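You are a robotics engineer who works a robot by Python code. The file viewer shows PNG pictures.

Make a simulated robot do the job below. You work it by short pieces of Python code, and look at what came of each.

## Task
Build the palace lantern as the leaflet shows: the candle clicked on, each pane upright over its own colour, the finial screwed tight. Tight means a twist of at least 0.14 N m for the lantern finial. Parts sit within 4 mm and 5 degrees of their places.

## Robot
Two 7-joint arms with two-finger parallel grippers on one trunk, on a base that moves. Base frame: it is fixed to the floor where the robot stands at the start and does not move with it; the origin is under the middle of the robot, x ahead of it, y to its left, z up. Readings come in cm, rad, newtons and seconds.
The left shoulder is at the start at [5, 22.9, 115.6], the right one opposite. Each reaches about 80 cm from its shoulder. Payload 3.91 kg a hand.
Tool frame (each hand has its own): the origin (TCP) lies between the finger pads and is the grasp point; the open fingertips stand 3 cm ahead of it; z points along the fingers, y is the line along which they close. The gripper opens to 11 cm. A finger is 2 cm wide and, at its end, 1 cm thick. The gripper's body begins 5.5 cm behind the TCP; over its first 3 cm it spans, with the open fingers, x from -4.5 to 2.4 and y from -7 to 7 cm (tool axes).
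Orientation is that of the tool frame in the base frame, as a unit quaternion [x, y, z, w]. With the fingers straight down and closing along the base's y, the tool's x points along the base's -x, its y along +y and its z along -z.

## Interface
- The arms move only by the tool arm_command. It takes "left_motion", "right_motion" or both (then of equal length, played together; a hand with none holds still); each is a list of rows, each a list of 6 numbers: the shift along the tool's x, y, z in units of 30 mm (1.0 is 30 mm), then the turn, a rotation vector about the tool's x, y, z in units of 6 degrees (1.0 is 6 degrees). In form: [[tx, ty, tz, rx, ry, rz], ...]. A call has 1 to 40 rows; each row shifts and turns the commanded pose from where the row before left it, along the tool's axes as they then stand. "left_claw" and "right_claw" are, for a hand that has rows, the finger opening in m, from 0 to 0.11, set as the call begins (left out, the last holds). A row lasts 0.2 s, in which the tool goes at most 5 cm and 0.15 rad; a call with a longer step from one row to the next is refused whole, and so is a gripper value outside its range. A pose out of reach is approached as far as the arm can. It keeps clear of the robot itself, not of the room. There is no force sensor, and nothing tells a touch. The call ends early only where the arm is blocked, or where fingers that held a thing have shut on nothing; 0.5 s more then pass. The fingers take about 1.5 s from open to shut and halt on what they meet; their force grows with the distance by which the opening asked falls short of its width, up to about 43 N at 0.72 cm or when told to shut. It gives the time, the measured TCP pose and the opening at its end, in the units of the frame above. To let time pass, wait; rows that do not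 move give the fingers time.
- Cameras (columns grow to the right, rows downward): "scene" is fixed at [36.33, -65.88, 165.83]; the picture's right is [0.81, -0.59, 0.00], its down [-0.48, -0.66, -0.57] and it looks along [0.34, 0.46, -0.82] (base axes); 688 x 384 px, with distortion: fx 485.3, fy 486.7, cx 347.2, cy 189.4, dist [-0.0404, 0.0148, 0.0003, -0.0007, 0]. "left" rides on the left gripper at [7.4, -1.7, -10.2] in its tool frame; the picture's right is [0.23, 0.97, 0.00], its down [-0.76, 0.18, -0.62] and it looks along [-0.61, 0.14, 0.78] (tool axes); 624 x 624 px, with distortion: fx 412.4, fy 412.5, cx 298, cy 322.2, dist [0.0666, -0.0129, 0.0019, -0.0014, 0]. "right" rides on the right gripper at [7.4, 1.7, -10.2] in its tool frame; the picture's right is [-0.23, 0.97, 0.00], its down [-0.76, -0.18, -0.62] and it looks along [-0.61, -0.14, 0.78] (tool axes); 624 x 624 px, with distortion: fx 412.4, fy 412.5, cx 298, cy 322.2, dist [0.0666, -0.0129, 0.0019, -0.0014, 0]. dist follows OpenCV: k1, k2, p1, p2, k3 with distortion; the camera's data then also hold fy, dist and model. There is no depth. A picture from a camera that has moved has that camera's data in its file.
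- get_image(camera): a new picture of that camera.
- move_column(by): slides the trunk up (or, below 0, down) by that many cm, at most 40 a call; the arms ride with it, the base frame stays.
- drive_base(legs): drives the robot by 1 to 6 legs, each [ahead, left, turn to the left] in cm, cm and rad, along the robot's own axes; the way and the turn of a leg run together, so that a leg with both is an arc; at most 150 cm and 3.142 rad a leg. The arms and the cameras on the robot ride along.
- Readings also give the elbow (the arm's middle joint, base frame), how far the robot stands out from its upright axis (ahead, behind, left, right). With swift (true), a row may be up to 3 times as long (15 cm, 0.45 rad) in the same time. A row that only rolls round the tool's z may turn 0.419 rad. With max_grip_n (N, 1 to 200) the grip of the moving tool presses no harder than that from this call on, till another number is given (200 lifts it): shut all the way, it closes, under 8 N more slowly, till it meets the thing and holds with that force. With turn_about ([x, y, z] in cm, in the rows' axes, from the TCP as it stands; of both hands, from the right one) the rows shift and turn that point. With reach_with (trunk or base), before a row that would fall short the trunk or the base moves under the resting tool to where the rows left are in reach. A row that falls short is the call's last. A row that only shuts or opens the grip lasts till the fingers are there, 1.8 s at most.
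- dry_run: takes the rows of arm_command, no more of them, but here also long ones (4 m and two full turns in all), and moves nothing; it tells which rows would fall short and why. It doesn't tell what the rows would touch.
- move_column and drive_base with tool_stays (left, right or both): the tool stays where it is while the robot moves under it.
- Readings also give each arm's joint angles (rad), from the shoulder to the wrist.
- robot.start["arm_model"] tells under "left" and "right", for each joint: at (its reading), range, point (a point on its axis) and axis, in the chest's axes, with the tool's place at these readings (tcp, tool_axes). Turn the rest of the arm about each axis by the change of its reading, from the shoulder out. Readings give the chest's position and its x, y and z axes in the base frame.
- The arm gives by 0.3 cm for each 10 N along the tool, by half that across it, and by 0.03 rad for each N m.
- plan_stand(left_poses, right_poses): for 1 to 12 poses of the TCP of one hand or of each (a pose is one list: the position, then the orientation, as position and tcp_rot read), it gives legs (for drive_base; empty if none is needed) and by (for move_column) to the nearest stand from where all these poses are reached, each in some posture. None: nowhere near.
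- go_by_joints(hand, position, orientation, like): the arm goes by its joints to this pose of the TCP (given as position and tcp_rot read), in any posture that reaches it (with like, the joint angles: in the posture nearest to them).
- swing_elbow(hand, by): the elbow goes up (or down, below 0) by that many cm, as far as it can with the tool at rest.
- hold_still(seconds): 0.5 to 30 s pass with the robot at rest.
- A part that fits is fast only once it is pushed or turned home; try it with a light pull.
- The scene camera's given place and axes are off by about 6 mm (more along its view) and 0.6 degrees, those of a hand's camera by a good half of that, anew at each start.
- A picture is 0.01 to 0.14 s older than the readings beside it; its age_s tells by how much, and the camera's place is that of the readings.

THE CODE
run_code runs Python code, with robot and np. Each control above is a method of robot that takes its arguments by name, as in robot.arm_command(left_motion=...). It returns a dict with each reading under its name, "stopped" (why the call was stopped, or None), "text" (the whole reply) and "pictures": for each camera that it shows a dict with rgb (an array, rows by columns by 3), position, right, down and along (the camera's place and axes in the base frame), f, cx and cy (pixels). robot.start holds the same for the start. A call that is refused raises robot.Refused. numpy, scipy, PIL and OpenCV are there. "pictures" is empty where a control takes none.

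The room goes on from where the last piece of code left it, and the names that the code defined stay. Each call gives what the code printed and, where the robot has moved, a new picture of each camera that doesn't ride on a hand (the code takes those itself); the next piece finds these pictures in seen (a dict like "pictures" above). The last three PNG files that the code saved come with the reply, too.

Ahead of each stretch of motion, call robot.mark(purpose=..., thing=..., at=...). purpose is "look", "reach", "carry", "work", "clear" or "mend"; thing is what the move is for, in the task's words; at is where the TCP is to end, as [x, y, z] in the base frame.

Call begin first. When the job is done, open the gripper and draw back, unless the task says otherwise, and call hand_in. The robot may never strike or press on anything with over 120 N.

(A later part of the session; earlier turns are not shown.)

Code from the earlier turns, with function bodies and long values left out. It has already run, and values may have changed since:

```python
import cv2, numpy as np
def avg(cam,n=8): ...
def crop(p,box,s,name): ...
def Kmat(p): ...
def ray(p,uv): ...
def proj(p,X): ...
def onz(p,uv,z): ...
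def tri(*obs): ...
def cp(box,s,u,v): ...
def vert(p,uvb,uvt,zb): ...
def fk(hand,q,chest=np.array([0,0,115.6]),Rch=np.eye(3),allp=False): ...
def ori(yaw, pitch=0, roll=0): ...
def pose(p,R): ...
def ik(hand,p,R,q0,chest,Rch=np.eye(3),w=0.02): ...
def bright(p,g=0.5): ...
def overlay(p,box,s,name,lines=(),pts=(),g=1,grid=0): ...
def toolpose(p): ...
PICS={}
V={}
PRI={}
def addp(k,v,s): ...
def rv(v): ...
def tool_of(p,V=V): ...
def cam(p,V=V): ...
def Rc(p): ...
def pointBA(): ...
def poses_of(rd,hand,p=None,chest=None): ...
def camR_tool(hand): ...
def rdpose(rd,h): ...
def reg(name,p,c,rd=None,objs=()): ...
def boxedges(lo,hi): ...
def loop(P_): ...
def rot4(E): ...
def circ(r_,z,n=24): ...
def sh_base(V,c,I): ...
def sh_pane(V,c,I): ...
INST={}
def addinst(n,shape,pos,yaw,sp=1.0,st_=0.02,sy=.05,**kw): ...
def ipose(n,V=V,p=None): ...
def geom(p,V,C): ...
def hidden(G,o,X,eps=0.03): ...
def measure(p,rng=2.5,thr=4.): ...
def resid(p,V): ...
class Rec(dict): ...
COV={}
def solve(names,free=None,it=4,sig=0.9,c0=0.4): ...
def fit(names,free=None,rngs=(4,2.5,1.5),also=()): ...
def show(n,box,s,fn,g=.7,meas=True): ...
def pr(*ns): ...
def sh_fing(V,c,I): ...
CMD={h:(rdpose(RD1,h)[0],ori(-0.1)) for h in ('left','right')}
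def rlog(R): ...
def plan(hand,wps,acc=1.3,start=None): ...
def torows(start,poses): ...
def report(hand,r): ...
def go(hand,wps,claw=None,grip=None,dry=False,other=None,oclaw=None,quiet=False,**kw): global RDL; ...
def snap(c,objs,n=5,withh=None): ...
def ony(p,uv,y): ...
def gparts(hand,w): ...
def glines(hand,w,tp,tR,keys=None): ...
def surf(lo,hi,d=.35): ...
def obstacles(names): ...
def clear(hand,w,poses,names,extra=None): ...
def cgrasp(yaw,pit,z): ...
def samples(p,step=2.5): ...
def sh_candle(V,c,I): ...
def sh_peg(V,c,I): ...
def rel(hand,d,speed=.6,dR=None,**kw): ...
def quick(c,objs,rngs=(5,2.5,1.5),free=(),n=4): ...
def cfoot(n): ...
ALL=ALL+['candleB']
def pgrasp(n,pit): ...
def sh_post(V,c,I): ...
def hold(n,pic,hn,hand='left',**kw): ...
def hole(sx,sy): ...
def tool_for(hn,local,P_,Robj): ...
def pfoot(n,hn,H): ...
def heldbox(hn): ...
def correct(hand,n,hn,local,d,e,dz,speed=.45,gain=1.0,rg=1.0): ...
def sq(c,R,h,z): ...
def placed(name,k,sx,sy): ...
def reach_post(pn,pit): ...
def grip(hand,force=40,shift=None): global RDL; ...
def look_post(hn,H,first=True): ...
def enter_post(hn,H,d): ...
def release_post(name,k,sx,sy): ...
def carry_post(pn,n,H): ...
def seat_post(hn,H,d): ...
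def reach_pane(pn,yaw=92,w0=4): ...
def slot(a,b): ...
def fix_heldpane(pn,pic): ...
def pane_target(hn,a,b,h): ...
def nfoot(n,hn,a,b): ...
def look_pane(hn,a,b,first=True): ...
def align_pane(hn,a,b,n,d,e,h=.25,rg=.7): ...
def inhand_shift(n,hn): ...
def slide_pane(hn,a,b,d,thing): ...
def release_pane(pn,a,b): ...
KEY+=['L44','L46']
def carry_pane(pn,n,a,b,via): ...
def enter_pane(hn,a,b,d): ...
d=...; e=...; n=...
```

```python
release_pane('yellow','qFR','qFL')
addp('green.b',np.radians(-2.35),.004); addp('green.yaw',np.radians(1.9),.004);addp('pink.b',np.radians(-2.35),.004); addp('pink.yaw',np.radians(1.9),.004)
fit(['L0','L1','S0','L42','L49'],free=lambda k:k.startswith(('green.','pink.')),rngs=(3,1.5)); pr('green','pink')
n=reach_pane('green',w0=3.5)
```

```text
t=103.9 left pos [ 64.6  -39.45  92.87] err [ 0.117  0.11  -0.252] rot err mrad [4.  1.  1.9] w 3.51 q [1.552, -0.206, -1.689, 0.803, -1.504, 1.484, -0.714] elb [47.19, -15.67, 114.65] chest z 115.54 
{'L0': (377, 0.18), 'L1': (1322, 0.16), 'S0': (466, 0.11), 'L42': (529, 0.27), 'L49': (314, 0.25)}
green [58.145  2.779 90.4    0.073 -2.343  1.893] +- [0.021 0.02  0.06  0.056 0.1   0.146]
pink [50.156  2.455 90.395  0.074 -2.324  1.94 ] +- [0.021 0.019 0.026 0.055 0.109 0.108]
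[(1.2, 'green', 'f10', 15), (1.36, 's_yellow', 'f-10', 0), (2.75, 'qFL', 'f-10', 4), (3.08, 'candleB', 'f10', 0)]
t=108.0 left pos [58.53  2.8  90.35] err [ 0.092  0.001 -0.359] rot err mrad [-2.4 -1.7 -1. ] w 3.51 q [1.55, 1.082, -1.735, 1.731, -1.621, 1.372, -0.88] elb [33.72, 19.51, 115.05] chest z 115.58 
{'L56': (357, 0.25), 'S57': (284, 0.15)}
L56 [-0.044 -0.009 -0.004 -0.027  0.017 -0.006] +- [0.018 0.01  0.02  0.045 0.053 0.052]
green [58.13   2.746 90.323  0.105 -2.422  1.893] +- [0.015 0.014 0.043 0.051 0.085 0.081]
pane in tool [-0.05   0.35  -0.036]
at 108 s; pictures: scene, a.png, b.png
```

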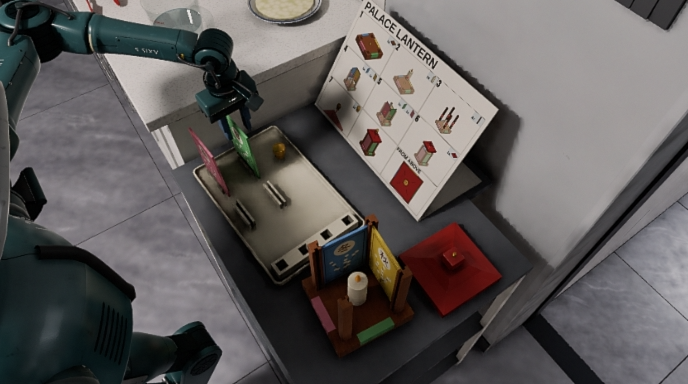

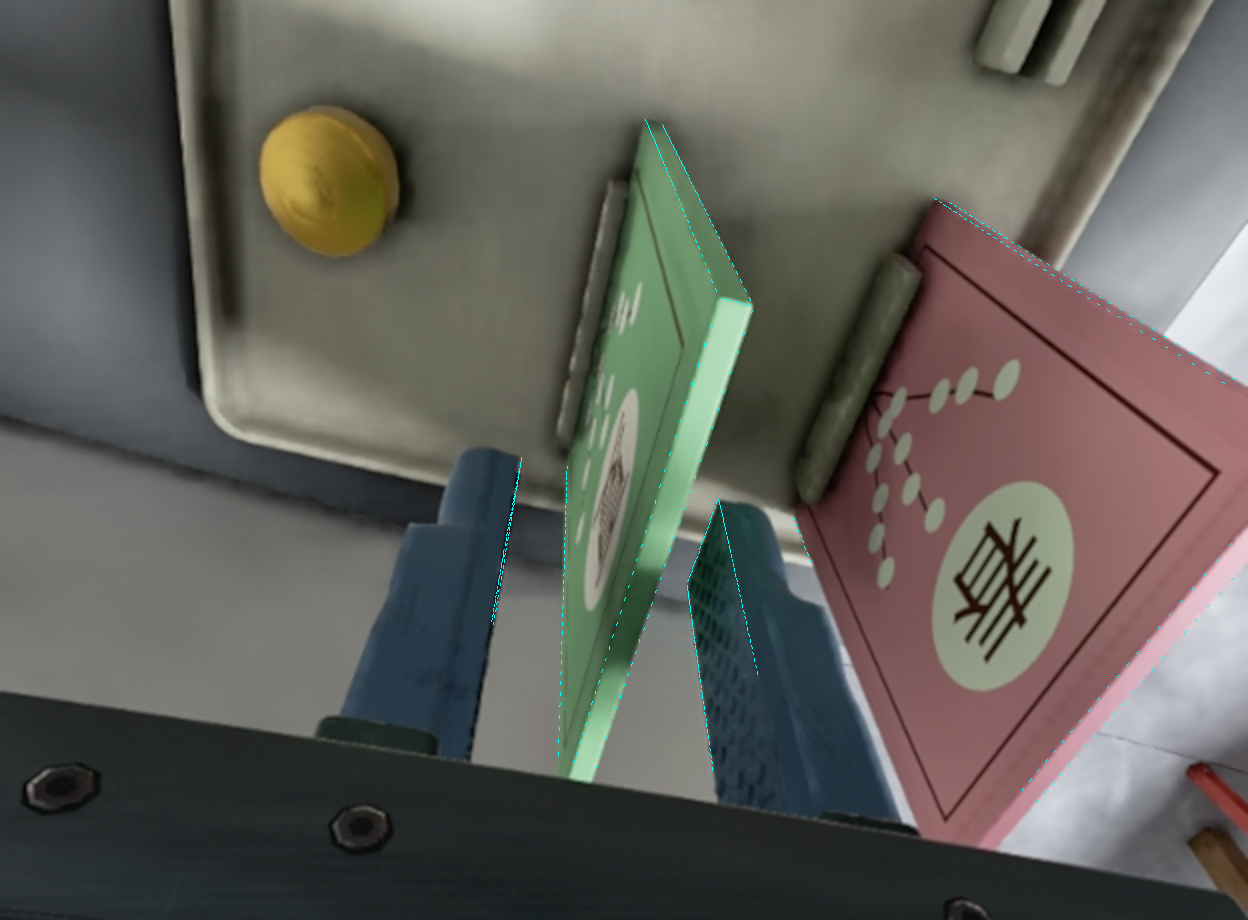

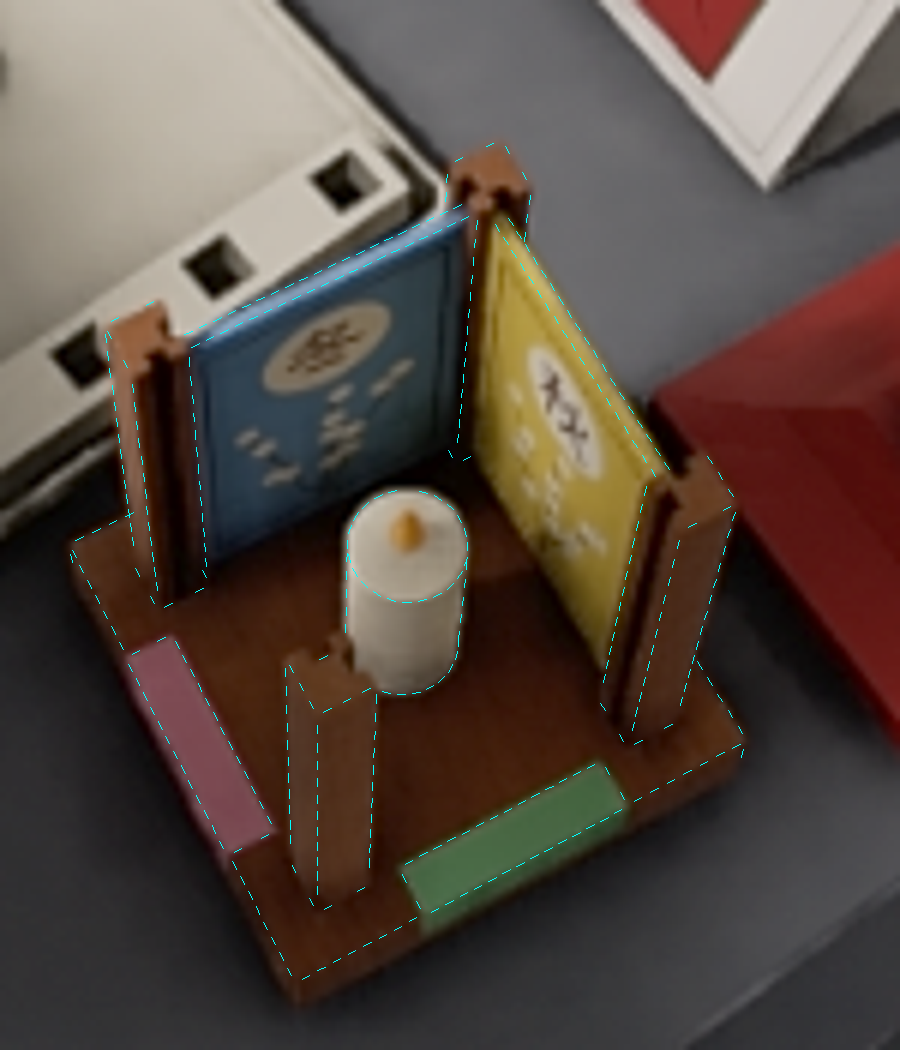

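```python
n,d,e=carry_pane('green',n,'qFR','qNR',[0,21,1.5])
```

```text
t=109.9 left pos [58.5   2.81 90.38] err [ 0.062  0.011 -0.329] rot err mrad [-2.4 -1.7 -1. ] w 0.4 q [1.55, 1.084, -1.735, 1.731, -1.621, 1.374, -0.881] elb [33.33, 19.33, 114.97] chest z 115.58 
[(0.85, 'qFR', 'held', 24), (0.85, 'qNR', 'held', 24), (2.27, 's_yellow', 'held', 24), (2.35, 'qNL', 'held', 17)]
every row is in reach
t=115.3 left pos [ 58.52 -44.33 110.13] err [ 0.189  0.03  -0.229] rot err mrad [ 2.3 -0.2 -1.2] w 0.4 q [1.909, -0.29, -1.614, 0.848, -1.239, 1.679, 0.998] elb [44.51, -18.07, 125.13] chest z 115.55 
{'L58': (676, 0.3), 'S59': (252, 0.17)}
greenH [ -0.082  -0.026  -0.083  -0.032  -0.077 -89.949] +- [0.013 0.01  0.043 0.046 0.092 0.115]
L58 [ 0.079 -0.03   0.017  0.     0.039 -0.019] +- [0.013 0.017 0.022 0.039 0.033 0.041]
qFR [ 63.802 -45.191  94.459   0.008  -0.039  -7.862] +- [0.005 0.007 0.018 0.05  0.04  0.224]
qNR [ 52.959 -43.554  94.461  -0.017  -0.039  -7.677] +- [0.009 0.007 0.019 0.048 0.053 0.259]
{'N.t': 0.22, 'N.w': 4.959, 'N.H': 15.0}
foot-slot [0.389 0.062 0.601] (along,across) [-0.375 -0.119] rot deg (slot axes) [-0.173  0.186 -0.034]
at 115 s; pictures: scene, a.png, b.png
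```

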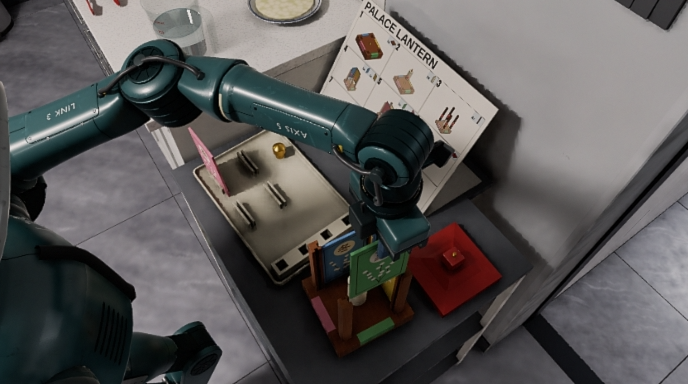

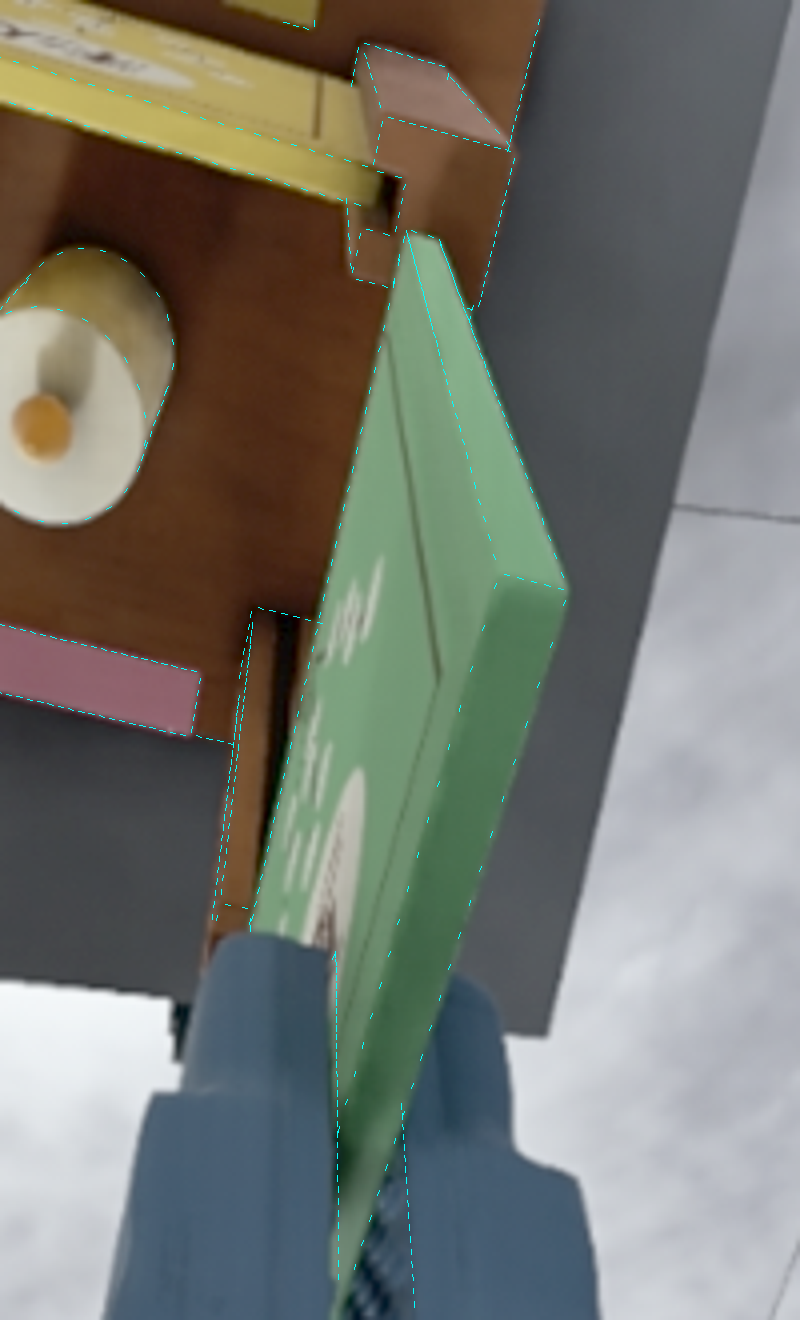

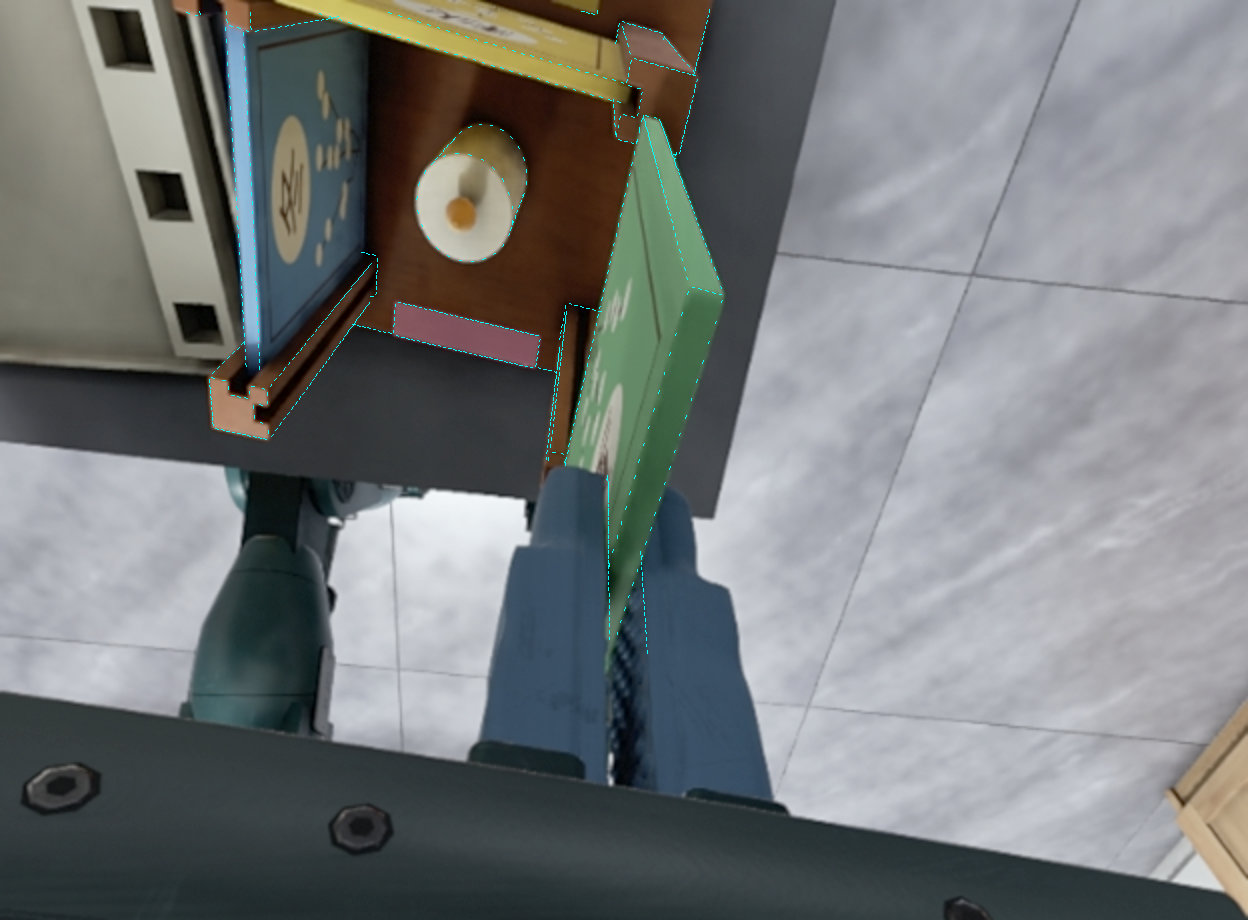

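```python
def finish_pane(pn,a,b,n,d,e):
    hn=pn+'H'
    n,d,e=align_pane(hn,a,b,n,d*[.87,.87,1],e)
    if np.abs(d[:2]).max()<.095:
        n,d,e=enter_pane(hn,a,b,d)
        if d[2]<-.25:
            n,d,e=slide_pane(hn,a,b,d,pn+' pane'); inhand_shift(n,hn); show(n,(0,0,624,460),2,'a.png')
    return n,d,e
n,d,e=finish_pane('green','qFR','qNR',n,d,e)
```

```text
t=116.1 left pos [ 58.2  -44.59 109.75] err [ 0.169 -0.203 -0.259] rot err mrad [ 4.  -2.7 -1.6] w 0.4 q [1.908, -0.284, -1.614, 0.873, -1.239, 1.672, 1.016] elb [44.7, -17.66, 125.2] chest z 115.55 
{'L60': (623, 0.29)}
foot-slot [ 0.033 -0.069  0.304] (along,across) [-0.043  0.064] rot deg (slot axes) [-0.196  0.178  0.02 ]
t=117.0 left pos [ 58.21 -44.26 109.1 ] err [ 0.199  0.086 -0.205] rot err mrad [ 3.9 -4.7 -1.6] w 0.4 q [1.897, -0.278, -1.62, 0.892, -1.244, 1.66, 1.026] elb [44.91, -17.7, 124.88] chest z 115.55 
{'L61': (644, 0.31)}
foot-slot [-0.012  0.022 -0.339] (along,across) [ 0.016 -0.019] rot deg (slot axes) [-0.12   0.198  0.008]
{'L61': (651, 0.3)}
slip [-0.008 -0.009  0.036  0.01  -0.006 -0.023]
t=119.6 left pos [ 57.99 -44.5   93.19] err [-0.029 -0.141  0.116] rot err mrad [ 4.  -2.7  0.4] w 0.4 q [1.632, -0.267, -1.799, 0.99, -1.389, 1.401, 1.086] elb [46.8, -17.22, 116.44] chest z 115.42 
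{'L62': (468, 0.4)}
foot-slot [ -0.11   -0.123 -16.382] (along,across) [0.09  0.138] rot deg (slot axes) [-0.135  0.329  0.106]
{'L62': (489, 0.34)}
slip [ 0.032  0.01   0.048 -0.319 -0.083 -0.049]
at 120 s; pictures: scene, a.png
```

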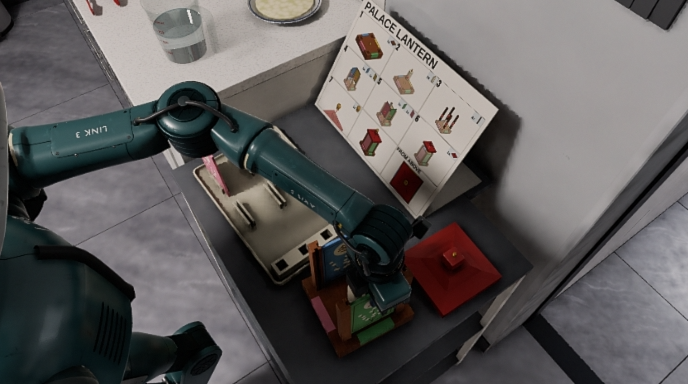

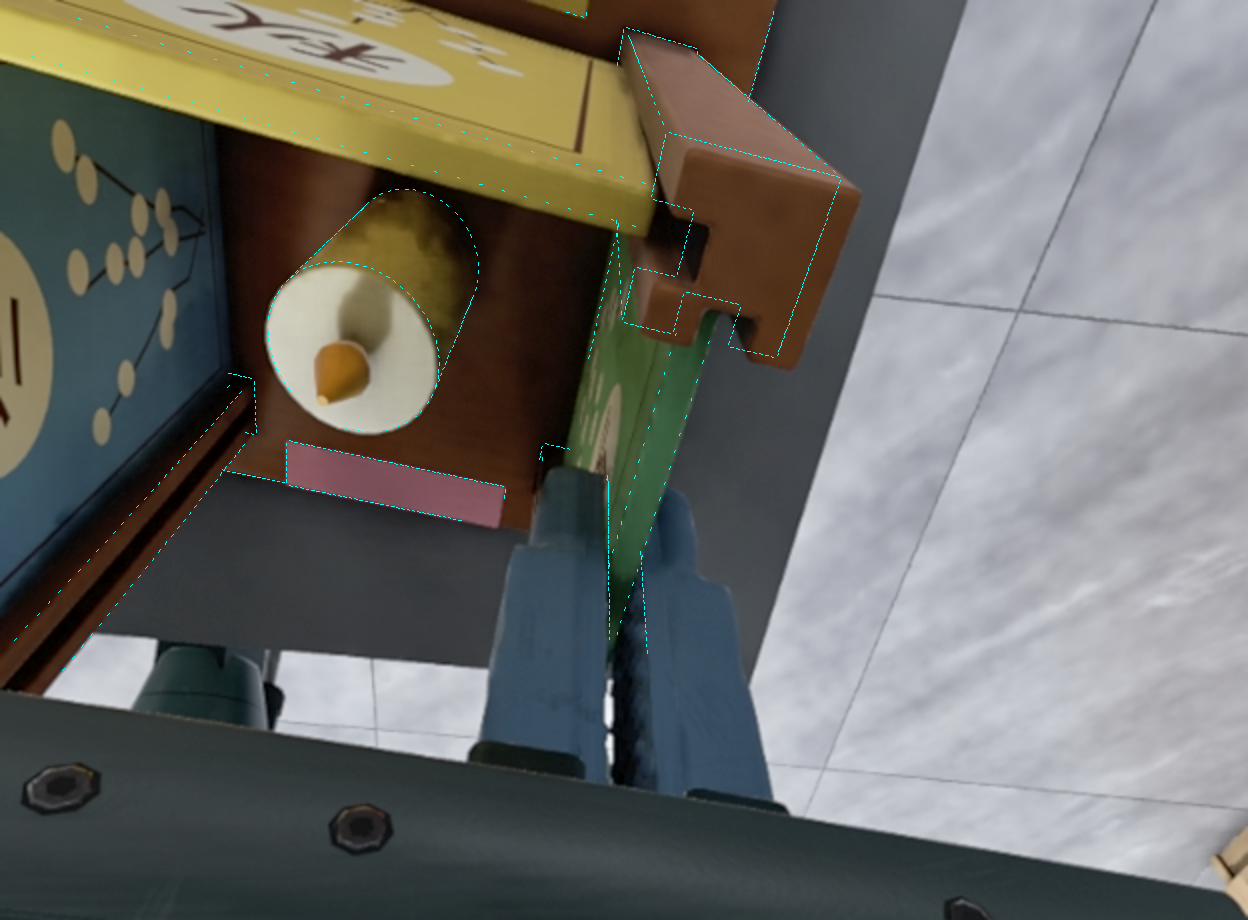

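```python
r=rel('left',(.08,.12,.33),.25)
def post_state(n,names,rngs=(12,6,3,1.5)):
    old=dict(V);oP=dict(PRI)
    for q_ in names:
        for k,s in (('x',.4),('y',.4),('a',.03),('b',.03),('yaw',.03)): PRI[f'{q_}.{k}']=(V[f'{q_}.{k}'],s)
    fit(n,free=lambda k:k.split('.')[0] in names,rngs=rngs)
    for q_ in names: print(q_,'top moved',np.array([V[f'{q_}.{k}']-old[f'{q_}.{k}'] for k in 'xyz']),'tilt',np.degrees([V[q_+'.a'],V[q_+'.b']]),'+-',round(COV.get(q_+'.x',0),3))
    V.update(old);PRI.update(oP)
n,d,e=look_pane('greenH','qFR','qNR',False); post_state([n],['qFR']); show(n,(0,0,624,460),2,'a.png')
```

```text
t=120.2 left pos [ 58.15 -44.39  93.13] err [ 0.051 -0.151 -0.274] rot err mrad [-1.8 -0.3 -1.6] w 0.4 q [1.634, -0.258, -1.798, 1.002, -1.388, 1.398, 1.087] elb [46.6, -17.04, 116.8] chest z 115.39 
{'L63': (632, 0.53)}
foot-slot [ -0.124  -0.064 -16.473] (along,across) [0.113 0.081] rot deg (slot axes) [0.353 0.024 0.101]
{'L63': (631, 0.37)}
qFR top moved [0.024 0.002 0.05 ] tilt [0.235 0.135] +- 0.004
at 120 s; pictures: scene, a.png
```

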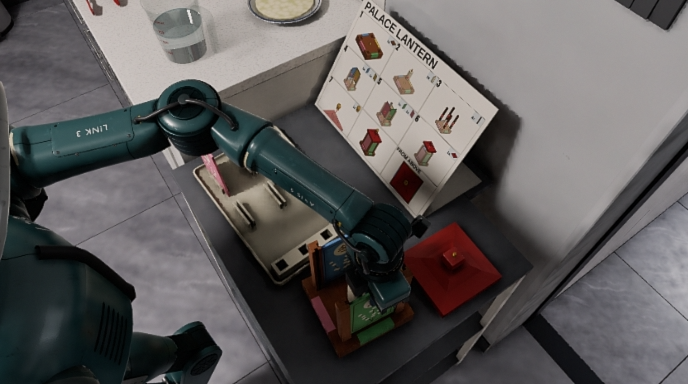

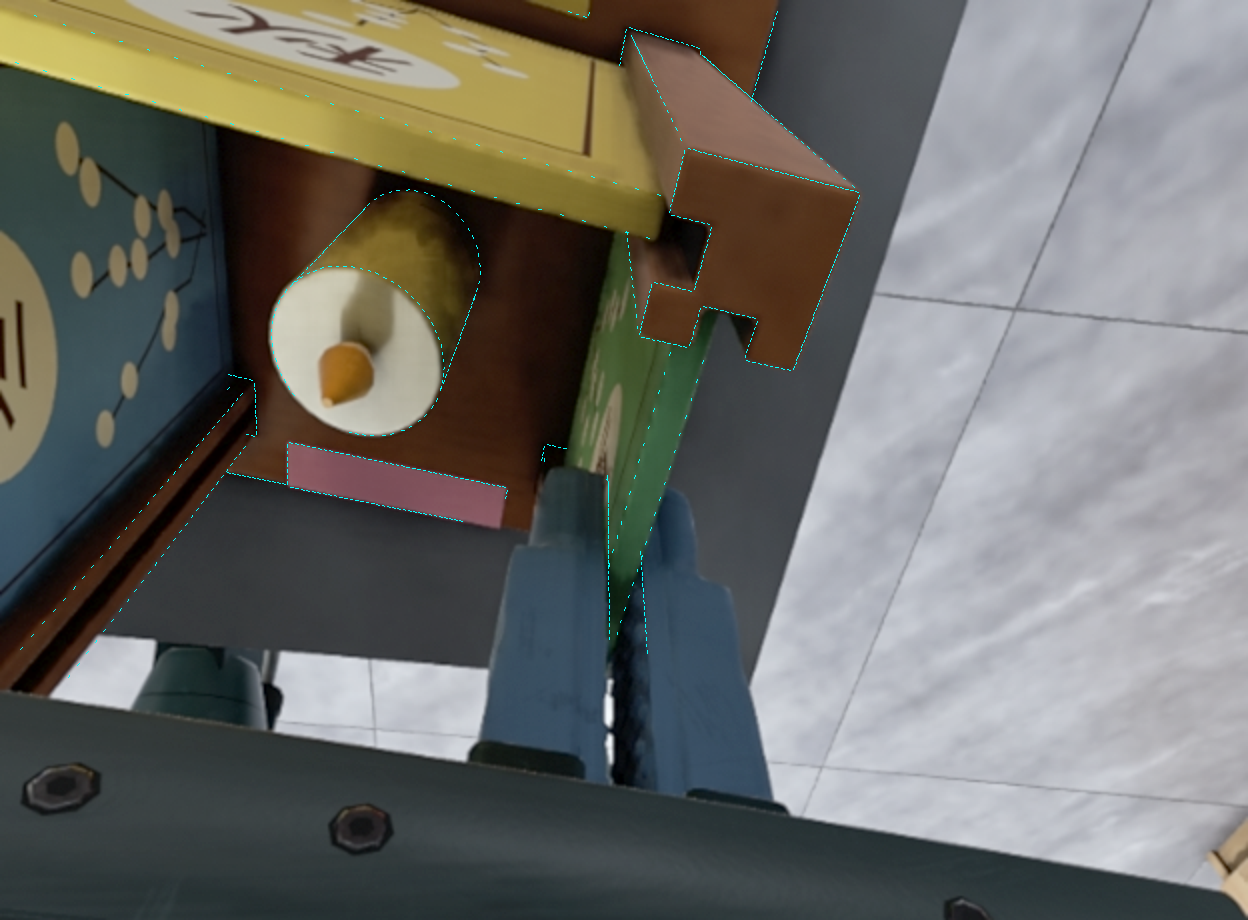

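```python
release_pane('green','qFR','qNR')
a=snap('left',ALL); PICS[a]['skip']=['qFR','qNR','s_green','s_yellow','s_blue']; fit([a],free=lambda k:k.startswith(a+'.'),rngs=(6,3,1.5)); PICS[a]['skip']=[]; post_state([a],['qFR']); show(a,(0,0,624,460),2,'c.png')
n=reach_pane('pink',w0=3.5)
```

```text
t=121.0 left pos [ 58.15 -44.4   93.13] err [ 0.051 -0.161 -0.274] rot err mrad [-1.8 -0.3 -3.6] w 3.53 q [1.632, -0.258, -1.796, 0.998, -1.388, 1.398, 1.086] elb [46.6, -17.04, 116.8] chest z 115.44 
{'L64': (345, 0.25)}
{'L64': (657, 0.28)}
qFR top moved [0.041 0.054 0.094] tilt [-0.106  0.127] +- 0.004
[(1.2, 'pink', 'f10', 16), (1.44, 's_green', 'f11', 0), (2.41, 'qNL', 'f10', 6), (3.34, 'qNR', 'f11', 0)]
t=125.3 left pos [50.55  2.24 90.45] err [ 0.106 -0.234 -0.254] rot err mrad [ 1.8 -0.2  1.9] w 3.53 q [1.677, 1.264, -1.902, 2.054, -1.667, 1.34, -0.735] elb [28.29, 21.78, 115.97] chest z 115.47 
{'L65': (263, 0.23), 'S66': (280, 0.23)}
L65 [ 0.012  0.022 -0.    -0.001  0.012  0.003] +- [0.024 0.02  0.036 0.053 0.054 0.054]
pink [50.099  2.425 90.45   0.081 -2.5    1.927] +- [0.021 0.021 0.025 0.05  0.074 0.081]
pane in tool [0.175 0.474 0.017]
at 125 s; pictures: scene, c.png, a.png, b.png
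```

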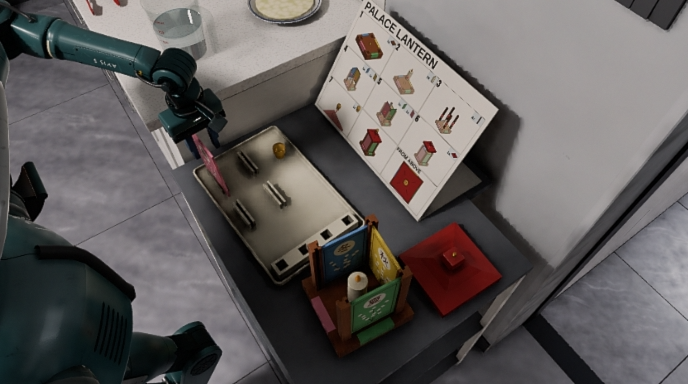

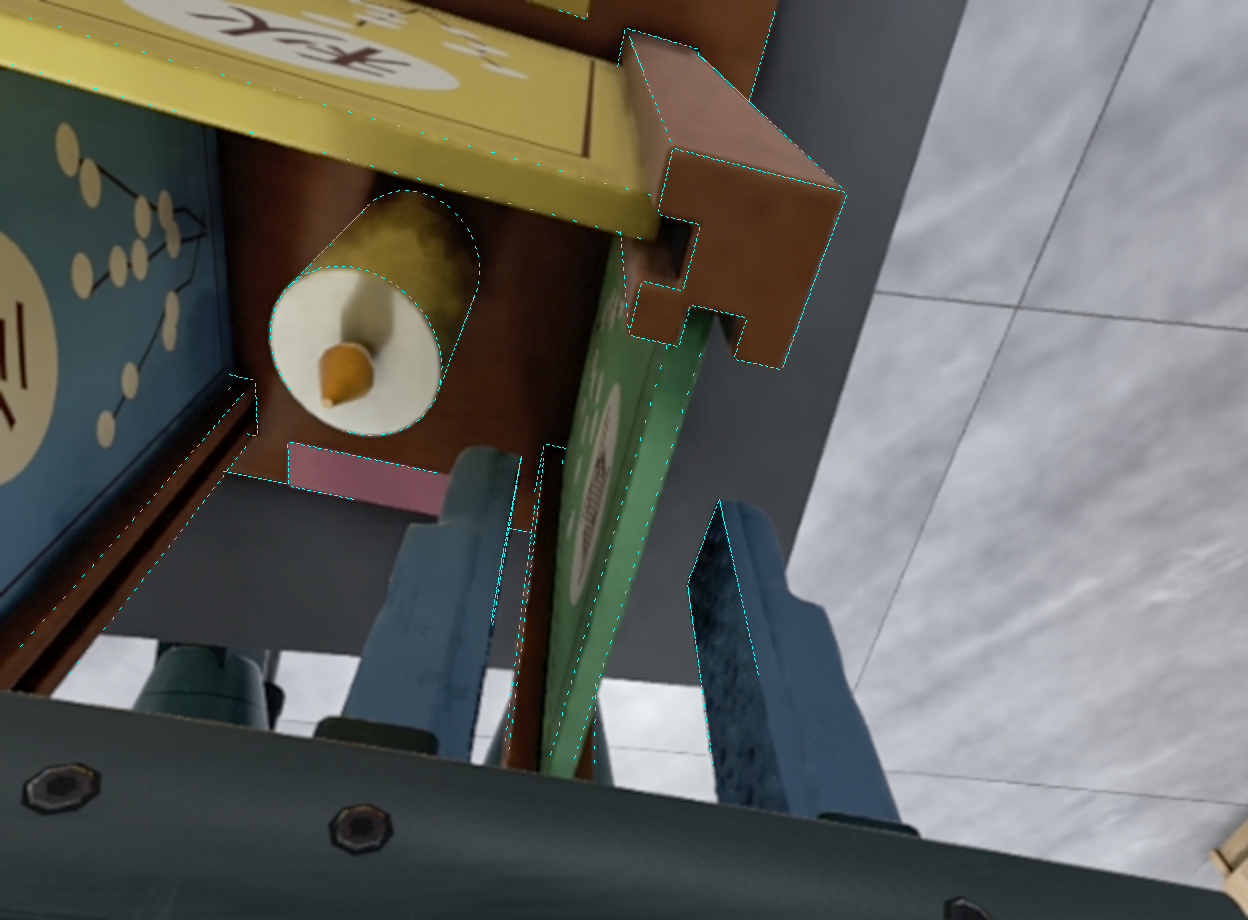

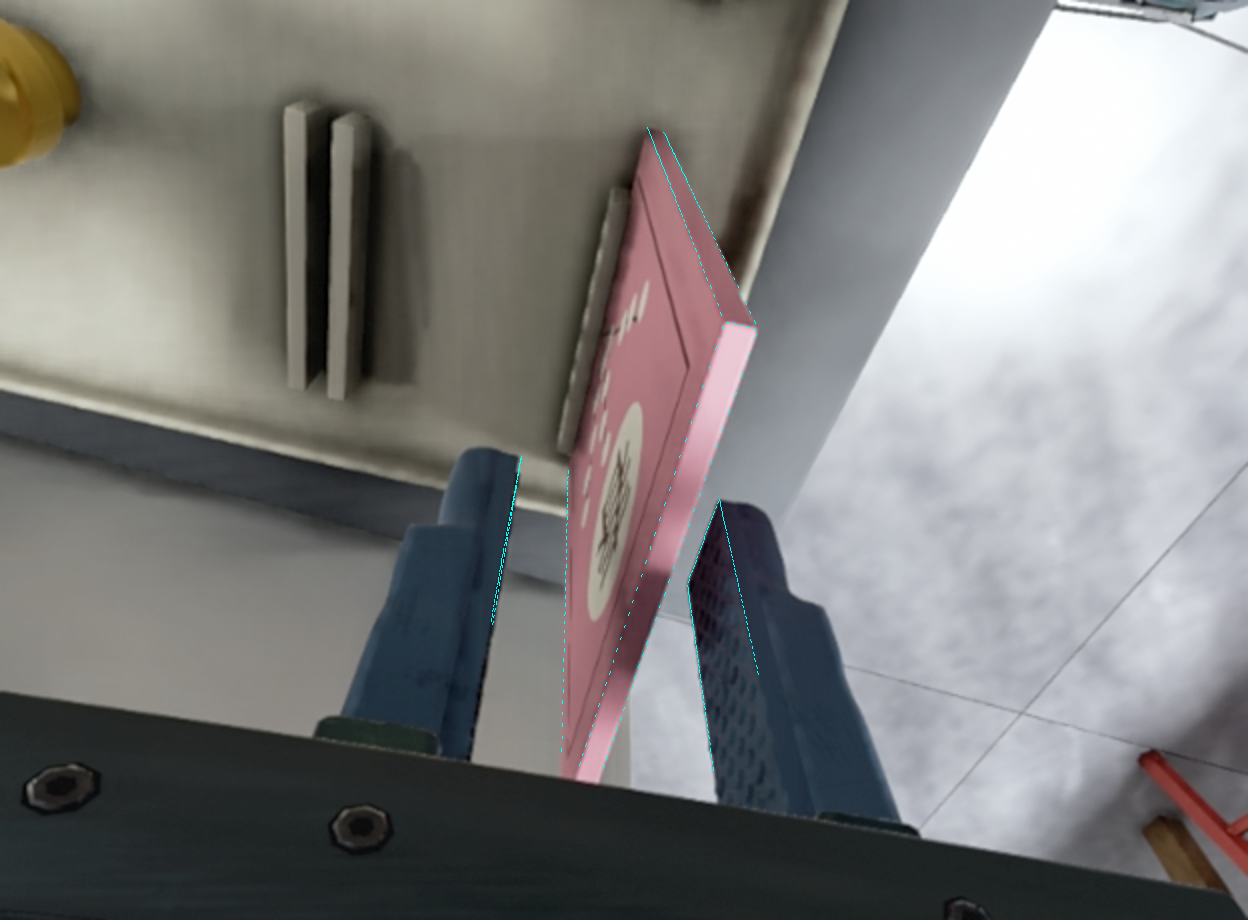

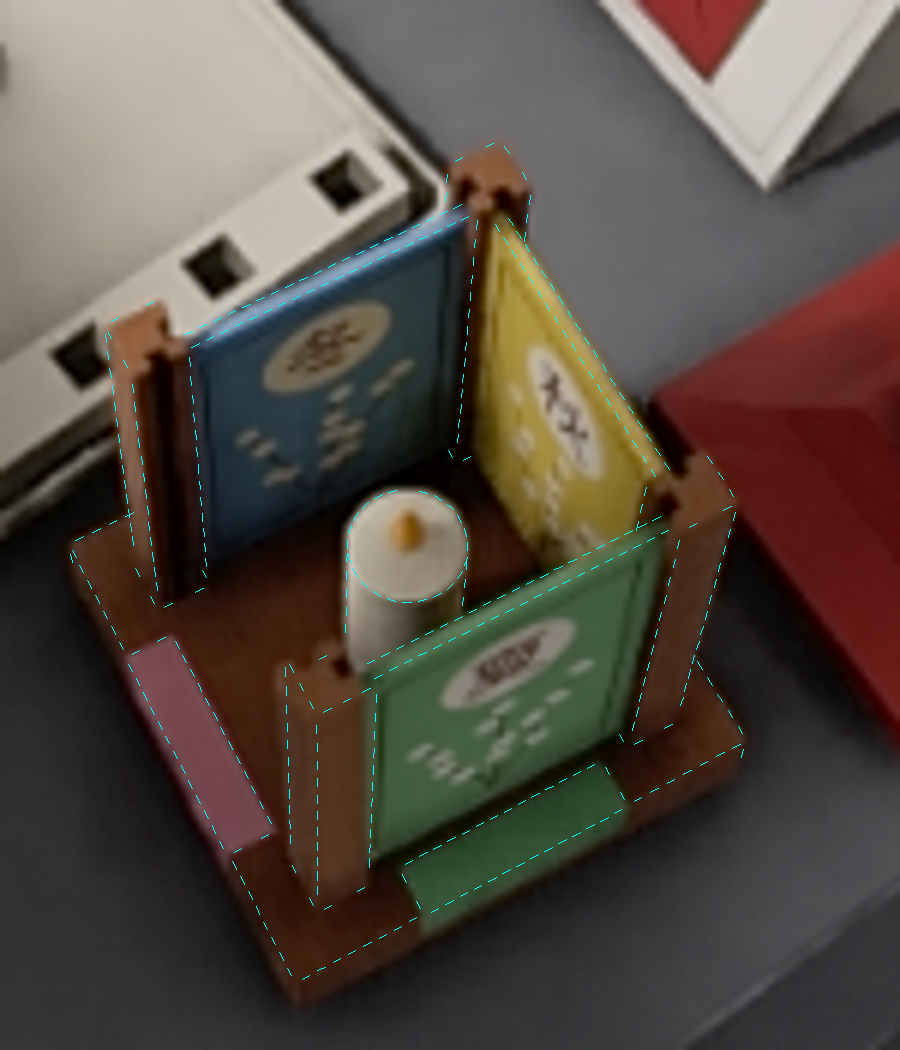

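```python
def renew(old,new,sp=.3,st_=.02):
    t,R=ipose(old); I={k:v for k,v in INST[old].items() if k!='shape'}
    addinst(new,INST[old]['shape'],t,np.degrees(V[old+'.yaw']),sp=sp,st_=st_,sy=.02,**I); PRI[new+'.z']=(t[2],.03); V[new+'.a']=V[old+'.a'];V[new+'.b']=V[old+'.b']
    ALL[ALL.index(old)]=new
renew('qNR','qNR2'); renew('qFR','qFR2',.08,.004); renew('s_green','s_green2',.15,.008)
PICS['S66']['objs']=list(ALL); PICS['L64']['objs']=list(ALL)
fit(['S66','L64'],free=lambda k:k.startswith(('qNR2.','qFR2.','s_','L64.')),also=['L58','L51'],rngs=(4,2.5,1.5)); pr('qNR','qNR2','qFR','qFR2','s_green2','s_yellow','s_blue')
show('S66',(320,260,430,350),9,'a.png'); crop(bright(PICS['S57'],.7),(320,260,430,350),9,'b.png'); print(hole(-1,-1),hole(1,-1),hole(-1,1),hole(1,1))
```

```text
{'S66': (287, 0.22), 'L64': (702, 0.25)}
qNR [ 52.949 -43.549  94.474   0.003   0.005  -8.134] +- [0.036 0.037 0.04  0.085 0.085 0.458]
qNR2 [ 53.017 -43.498  94.474   0.203   0.419  -7.862] +- [0.106 0.029 0.03  0.295 0.62  0.878]
qFR [ 63.817 -45.188  94.473  -0.003  -0.002  -8.609] +- [0.035 0.031 0.04  0.084 0.085 0.452]
qFR2 [ 63.839 -45.144  94.522  -0.047   0.106  -8.017] +- [0.01  0.013 0.021 0.113 0.086 0.193]
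s_green2 [ 58.367 -44.425  93.086   0.105   0.014  81.751] +- [0.147 0.024 0.027 0.226 0.436 0.144]
s_yellow [ 64.59  -39.7    93.074   0.023  -0.016  -8.334] +- [0.011 0.059 0.05  0.226 0.229 0.096]
s_blue [ 59.987 -33.465  93.039   0.001  -0.052  82.297] +- [0.059 0.021 0.052 0.229 0.226 0.159]
[ 52.947 -43.569  78.101] [ 63.833 -45.149  78.1  ] [ 54.527 -32.683  78.102] [ 65.413 -34.263  78.101]
at 125 s; pictures: a.png, b.png
```

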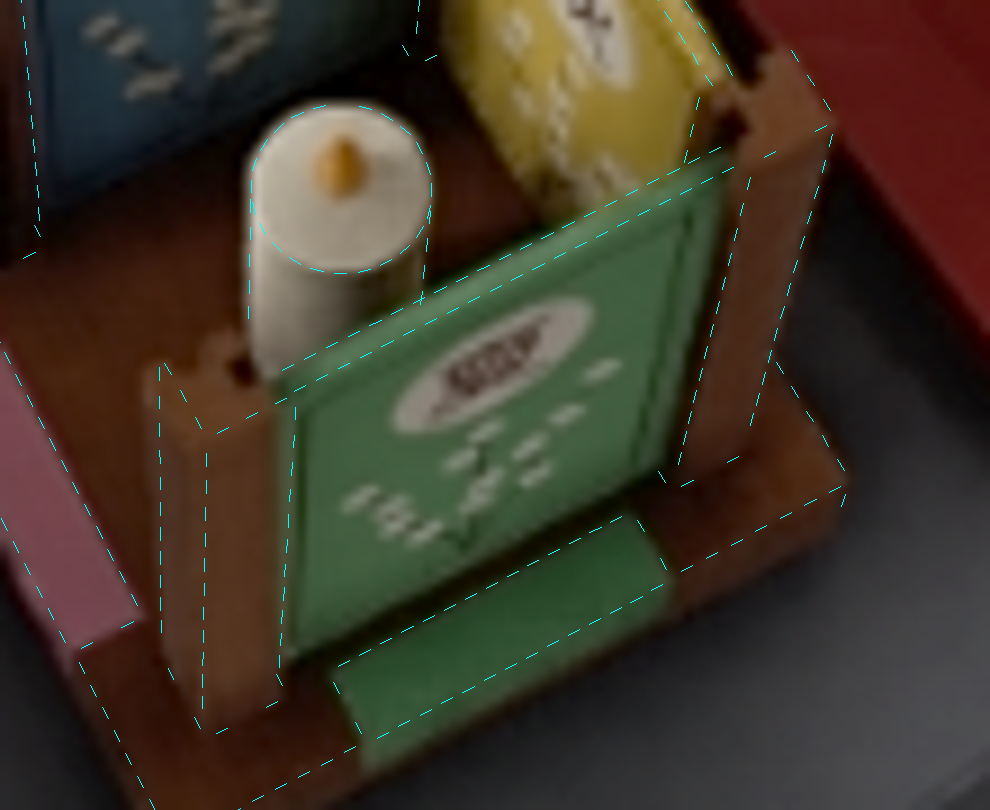

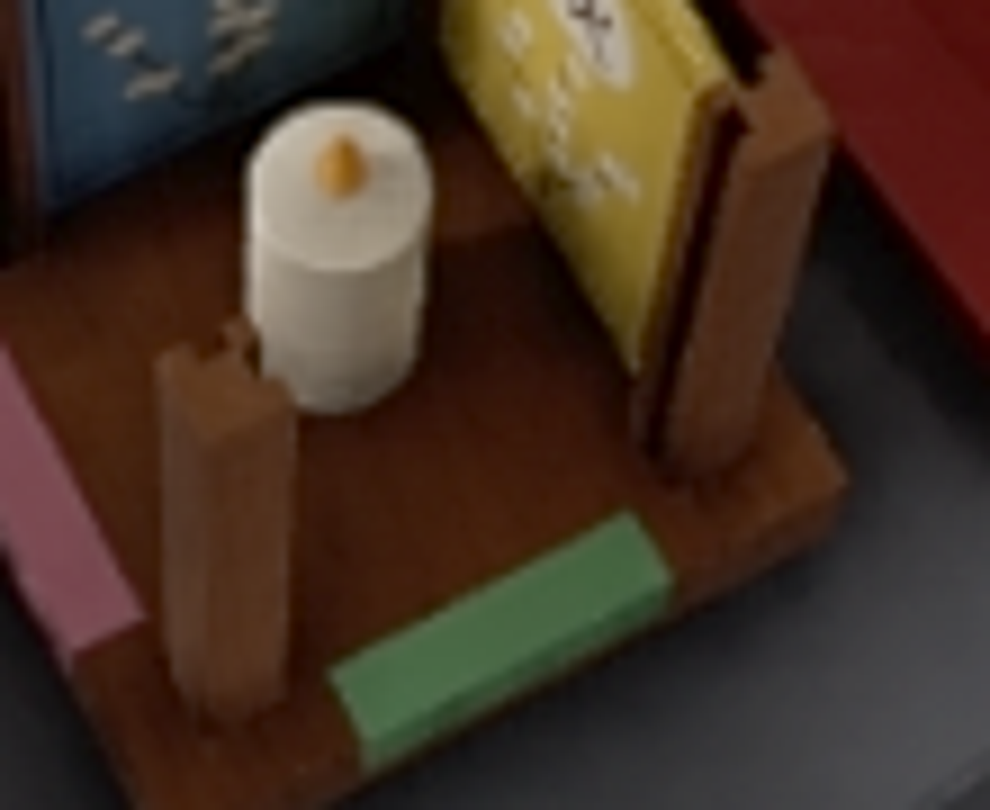

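```python
addp('qNR2.x',52.66,.2);addp('qNR2.y',-43.51,.1);addp('qNR2.b',np.radians(-1.0),.012);addp('qNR2.a',0,.006)
KEY.append('L58')
n,d,e=carry_pane('pink','L65','qNR2','qNL',[-1,18,1.5]); pr('qFR2','qFL')
```

```text
t=126.8 left pos [50.55  2.25 90.44] err [ 0.106 -0.224 -0.264] rot err mrad [1.7 2.6 1.9] w 0.42 q [1.677, 1.264, -1.902, 2.054, -1.665, 1.34, -0.737] elb [28.29, 21.78, 115.97] chest z 115.47 
[(0.84, 'qNR2', 'held', 19), (0.85, 'qNL', 'held', 19), (2.33, 's_blue', 'held', 19), (2.34, 's_green2', 'held', 19)]
every row is in reach
t=131.2 left pos [ 53.68 -38.26 110.09] err [ 0.108  0.004 -0.217] rot err mrad [6.2 3.8 3.6] w 0.42 q [1.951, -0.009, -1.607, 1.358, -1.189, 1.62, -0.372] elb [45.91, -9.44, 127.24] chest z 115.6 
{'L67': (639, 0.3), 'S68': (339, 0.18)}
pinkH [  0.184  -0.007  -0.007  -0.101   0.24  -89.958] +- [0.013 0.011 0.041 0.058 0.114 0.124]
L67 [-0.008 -0.049  0.016 -0.009 -0.057 -0.012] +- [0.017 0.016 0.021 0.042 0.042 0.043]
qNR2 [ 52.553 -43.554  94.479  -0.132  -1.266  -7.894] +- [0.018 0.013 0.03  0.163 0.21  0.66 ]
qNL [ 54.535 -32.678  94.497  -0.03   -0.023  -8.067] +- [0.012 0.013 0.026 0.07  0.068 0.344]
{'N.t': 0.22, 'N.w': 4.959, 'N.H': 15.0}
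foot-slot [0.165 0.006 0.61 ] (along,across) [ 0.035 -0.161] rot deg (slot axes) [ 0.049 -0.087  0.658]
qFR2 [ 63.816 -45.181  94.473  -0.037  -0.021  -8.603] +- [0.034 0.024 0.03  0.189 0.213 1.018]
qFL [ 65.44  -34.205  94.483  -0.009  -0.033  -8.334] +- [0.007 0.009 0.023 0.075 0.068 0.347]
at 131 s; pictures: scene, a.png, b.png
```

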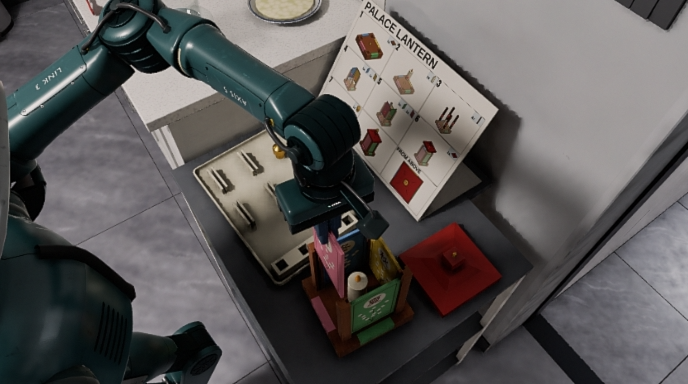

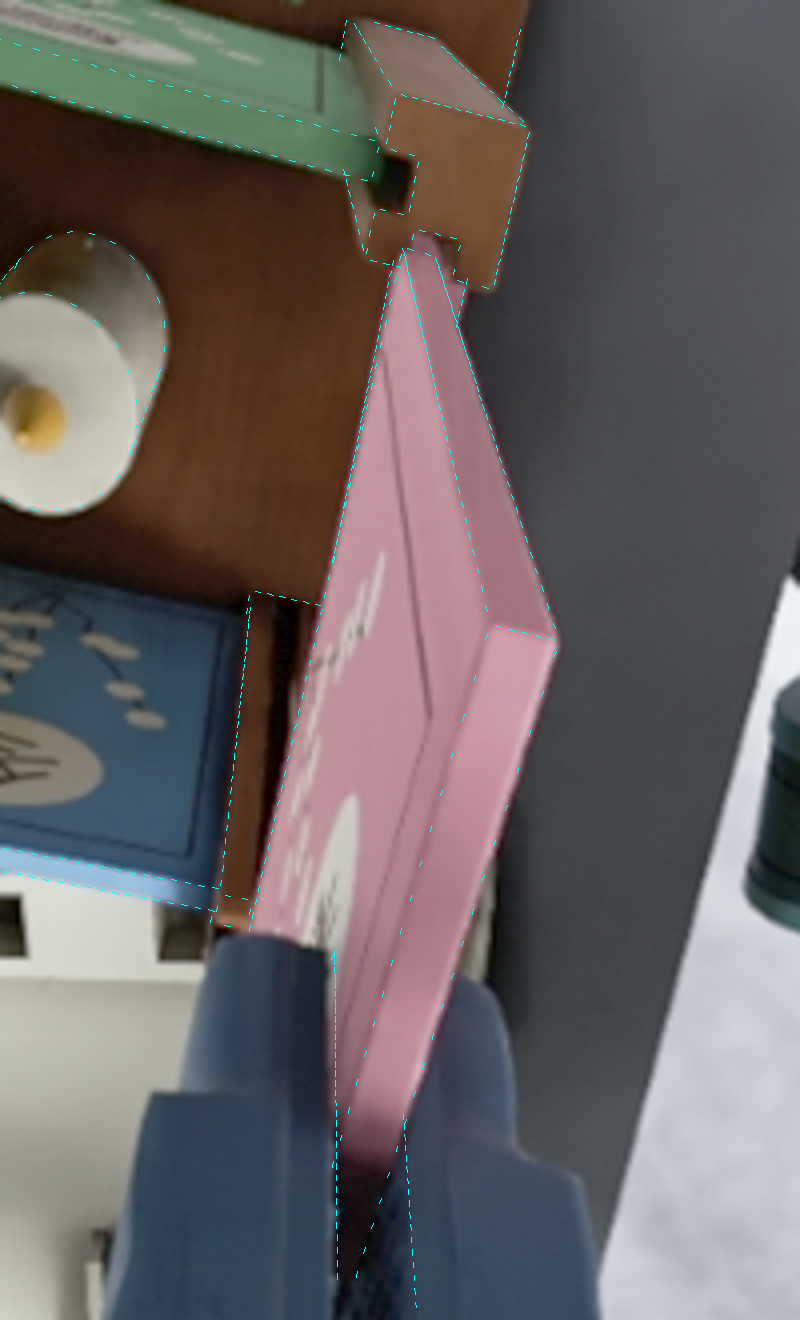

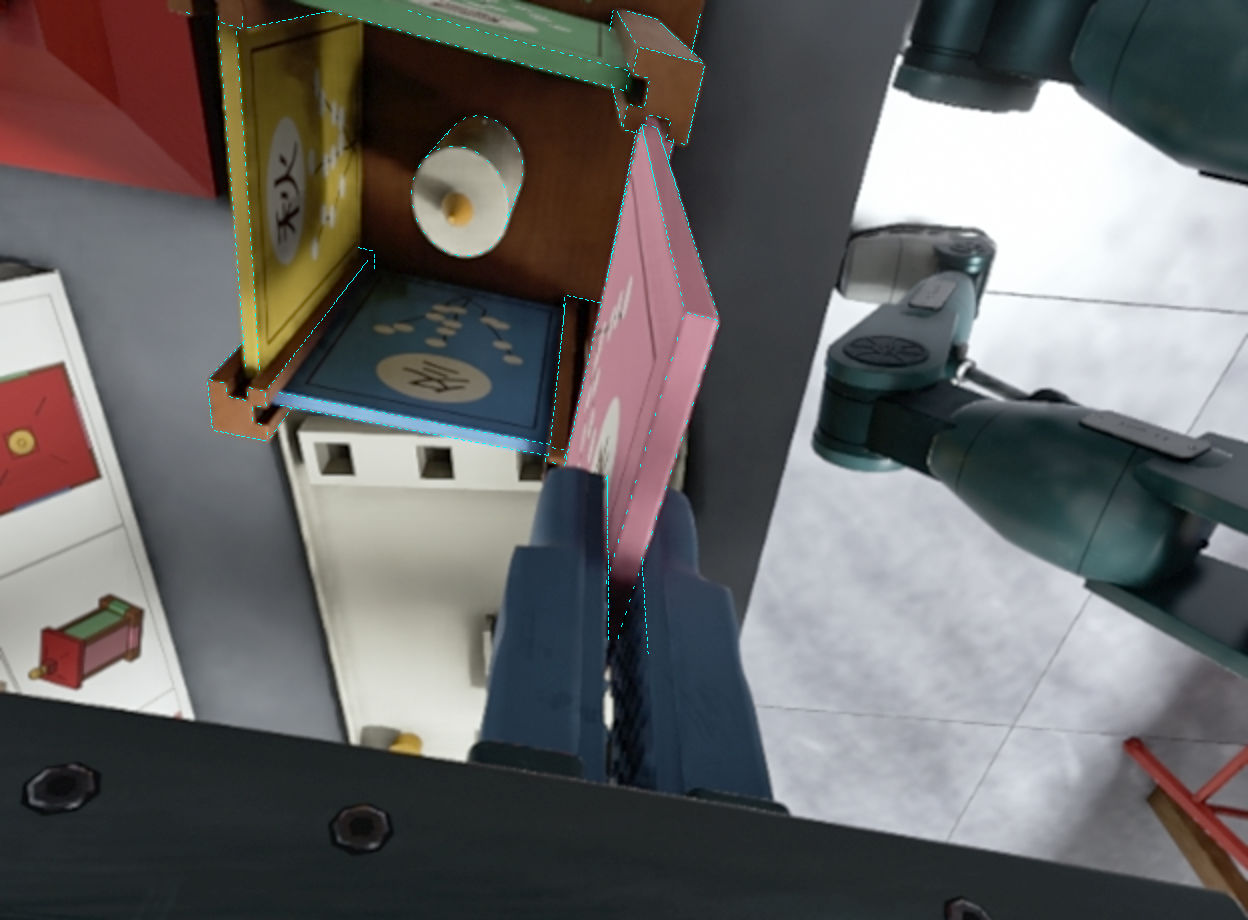

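```python
n,d,e=align_pane('pinkH','qNR2','qNL',n,d*[.9,.9,1],e,rg=.9)
if np.abs(d[:2]).max()<.095: n,d,e=enter_pane('pinkH','qNR2','qNL',d)
```

```text
t=131.9 left pos [ 53.65 -38.37 109.53] err [ 0.235 -0.123 -0.417] rot err mrad [7.5 1.5 5.5] w 0.42 q [1.946, -0.009, -1.611, 1.367, -1.194, 1.613, -0.374] elb [45.98, -9.38, 126.99] chest z 115.6 
{'L69': (654, 0.3)}
foot-slot [ 0.007 -0.073  0.16 ] (along,across) [-0.071 -0.02 ] rot deg (slot axes) [ 0.068 -0.113  0.168]
t=132.6 left pos [ 53.35 -38.2  109.1 ] err [-0.06   0.003 -0.287] rot err mrad [6.2 3.  4. ] w 0.42 q [1.939, -0.003, -1.616, 1.384, -1.199, 1.602, -0.365] elb [46.36, -9.21, 126.55] chest z 115.6 
{'L70': (662, 0.28)}
foot-slot [-0.108  0.012 -0.38 ] (along,across) [-0.007  0.108] rot deg (slot axes) [ 0.016 -0.043  0.151]
{'L70': (666, 0.29)}
slip [-0.006 -0.007  0.019  0.004  0.006 -0.006]
at 133 s; pictures: scene, a.png
```

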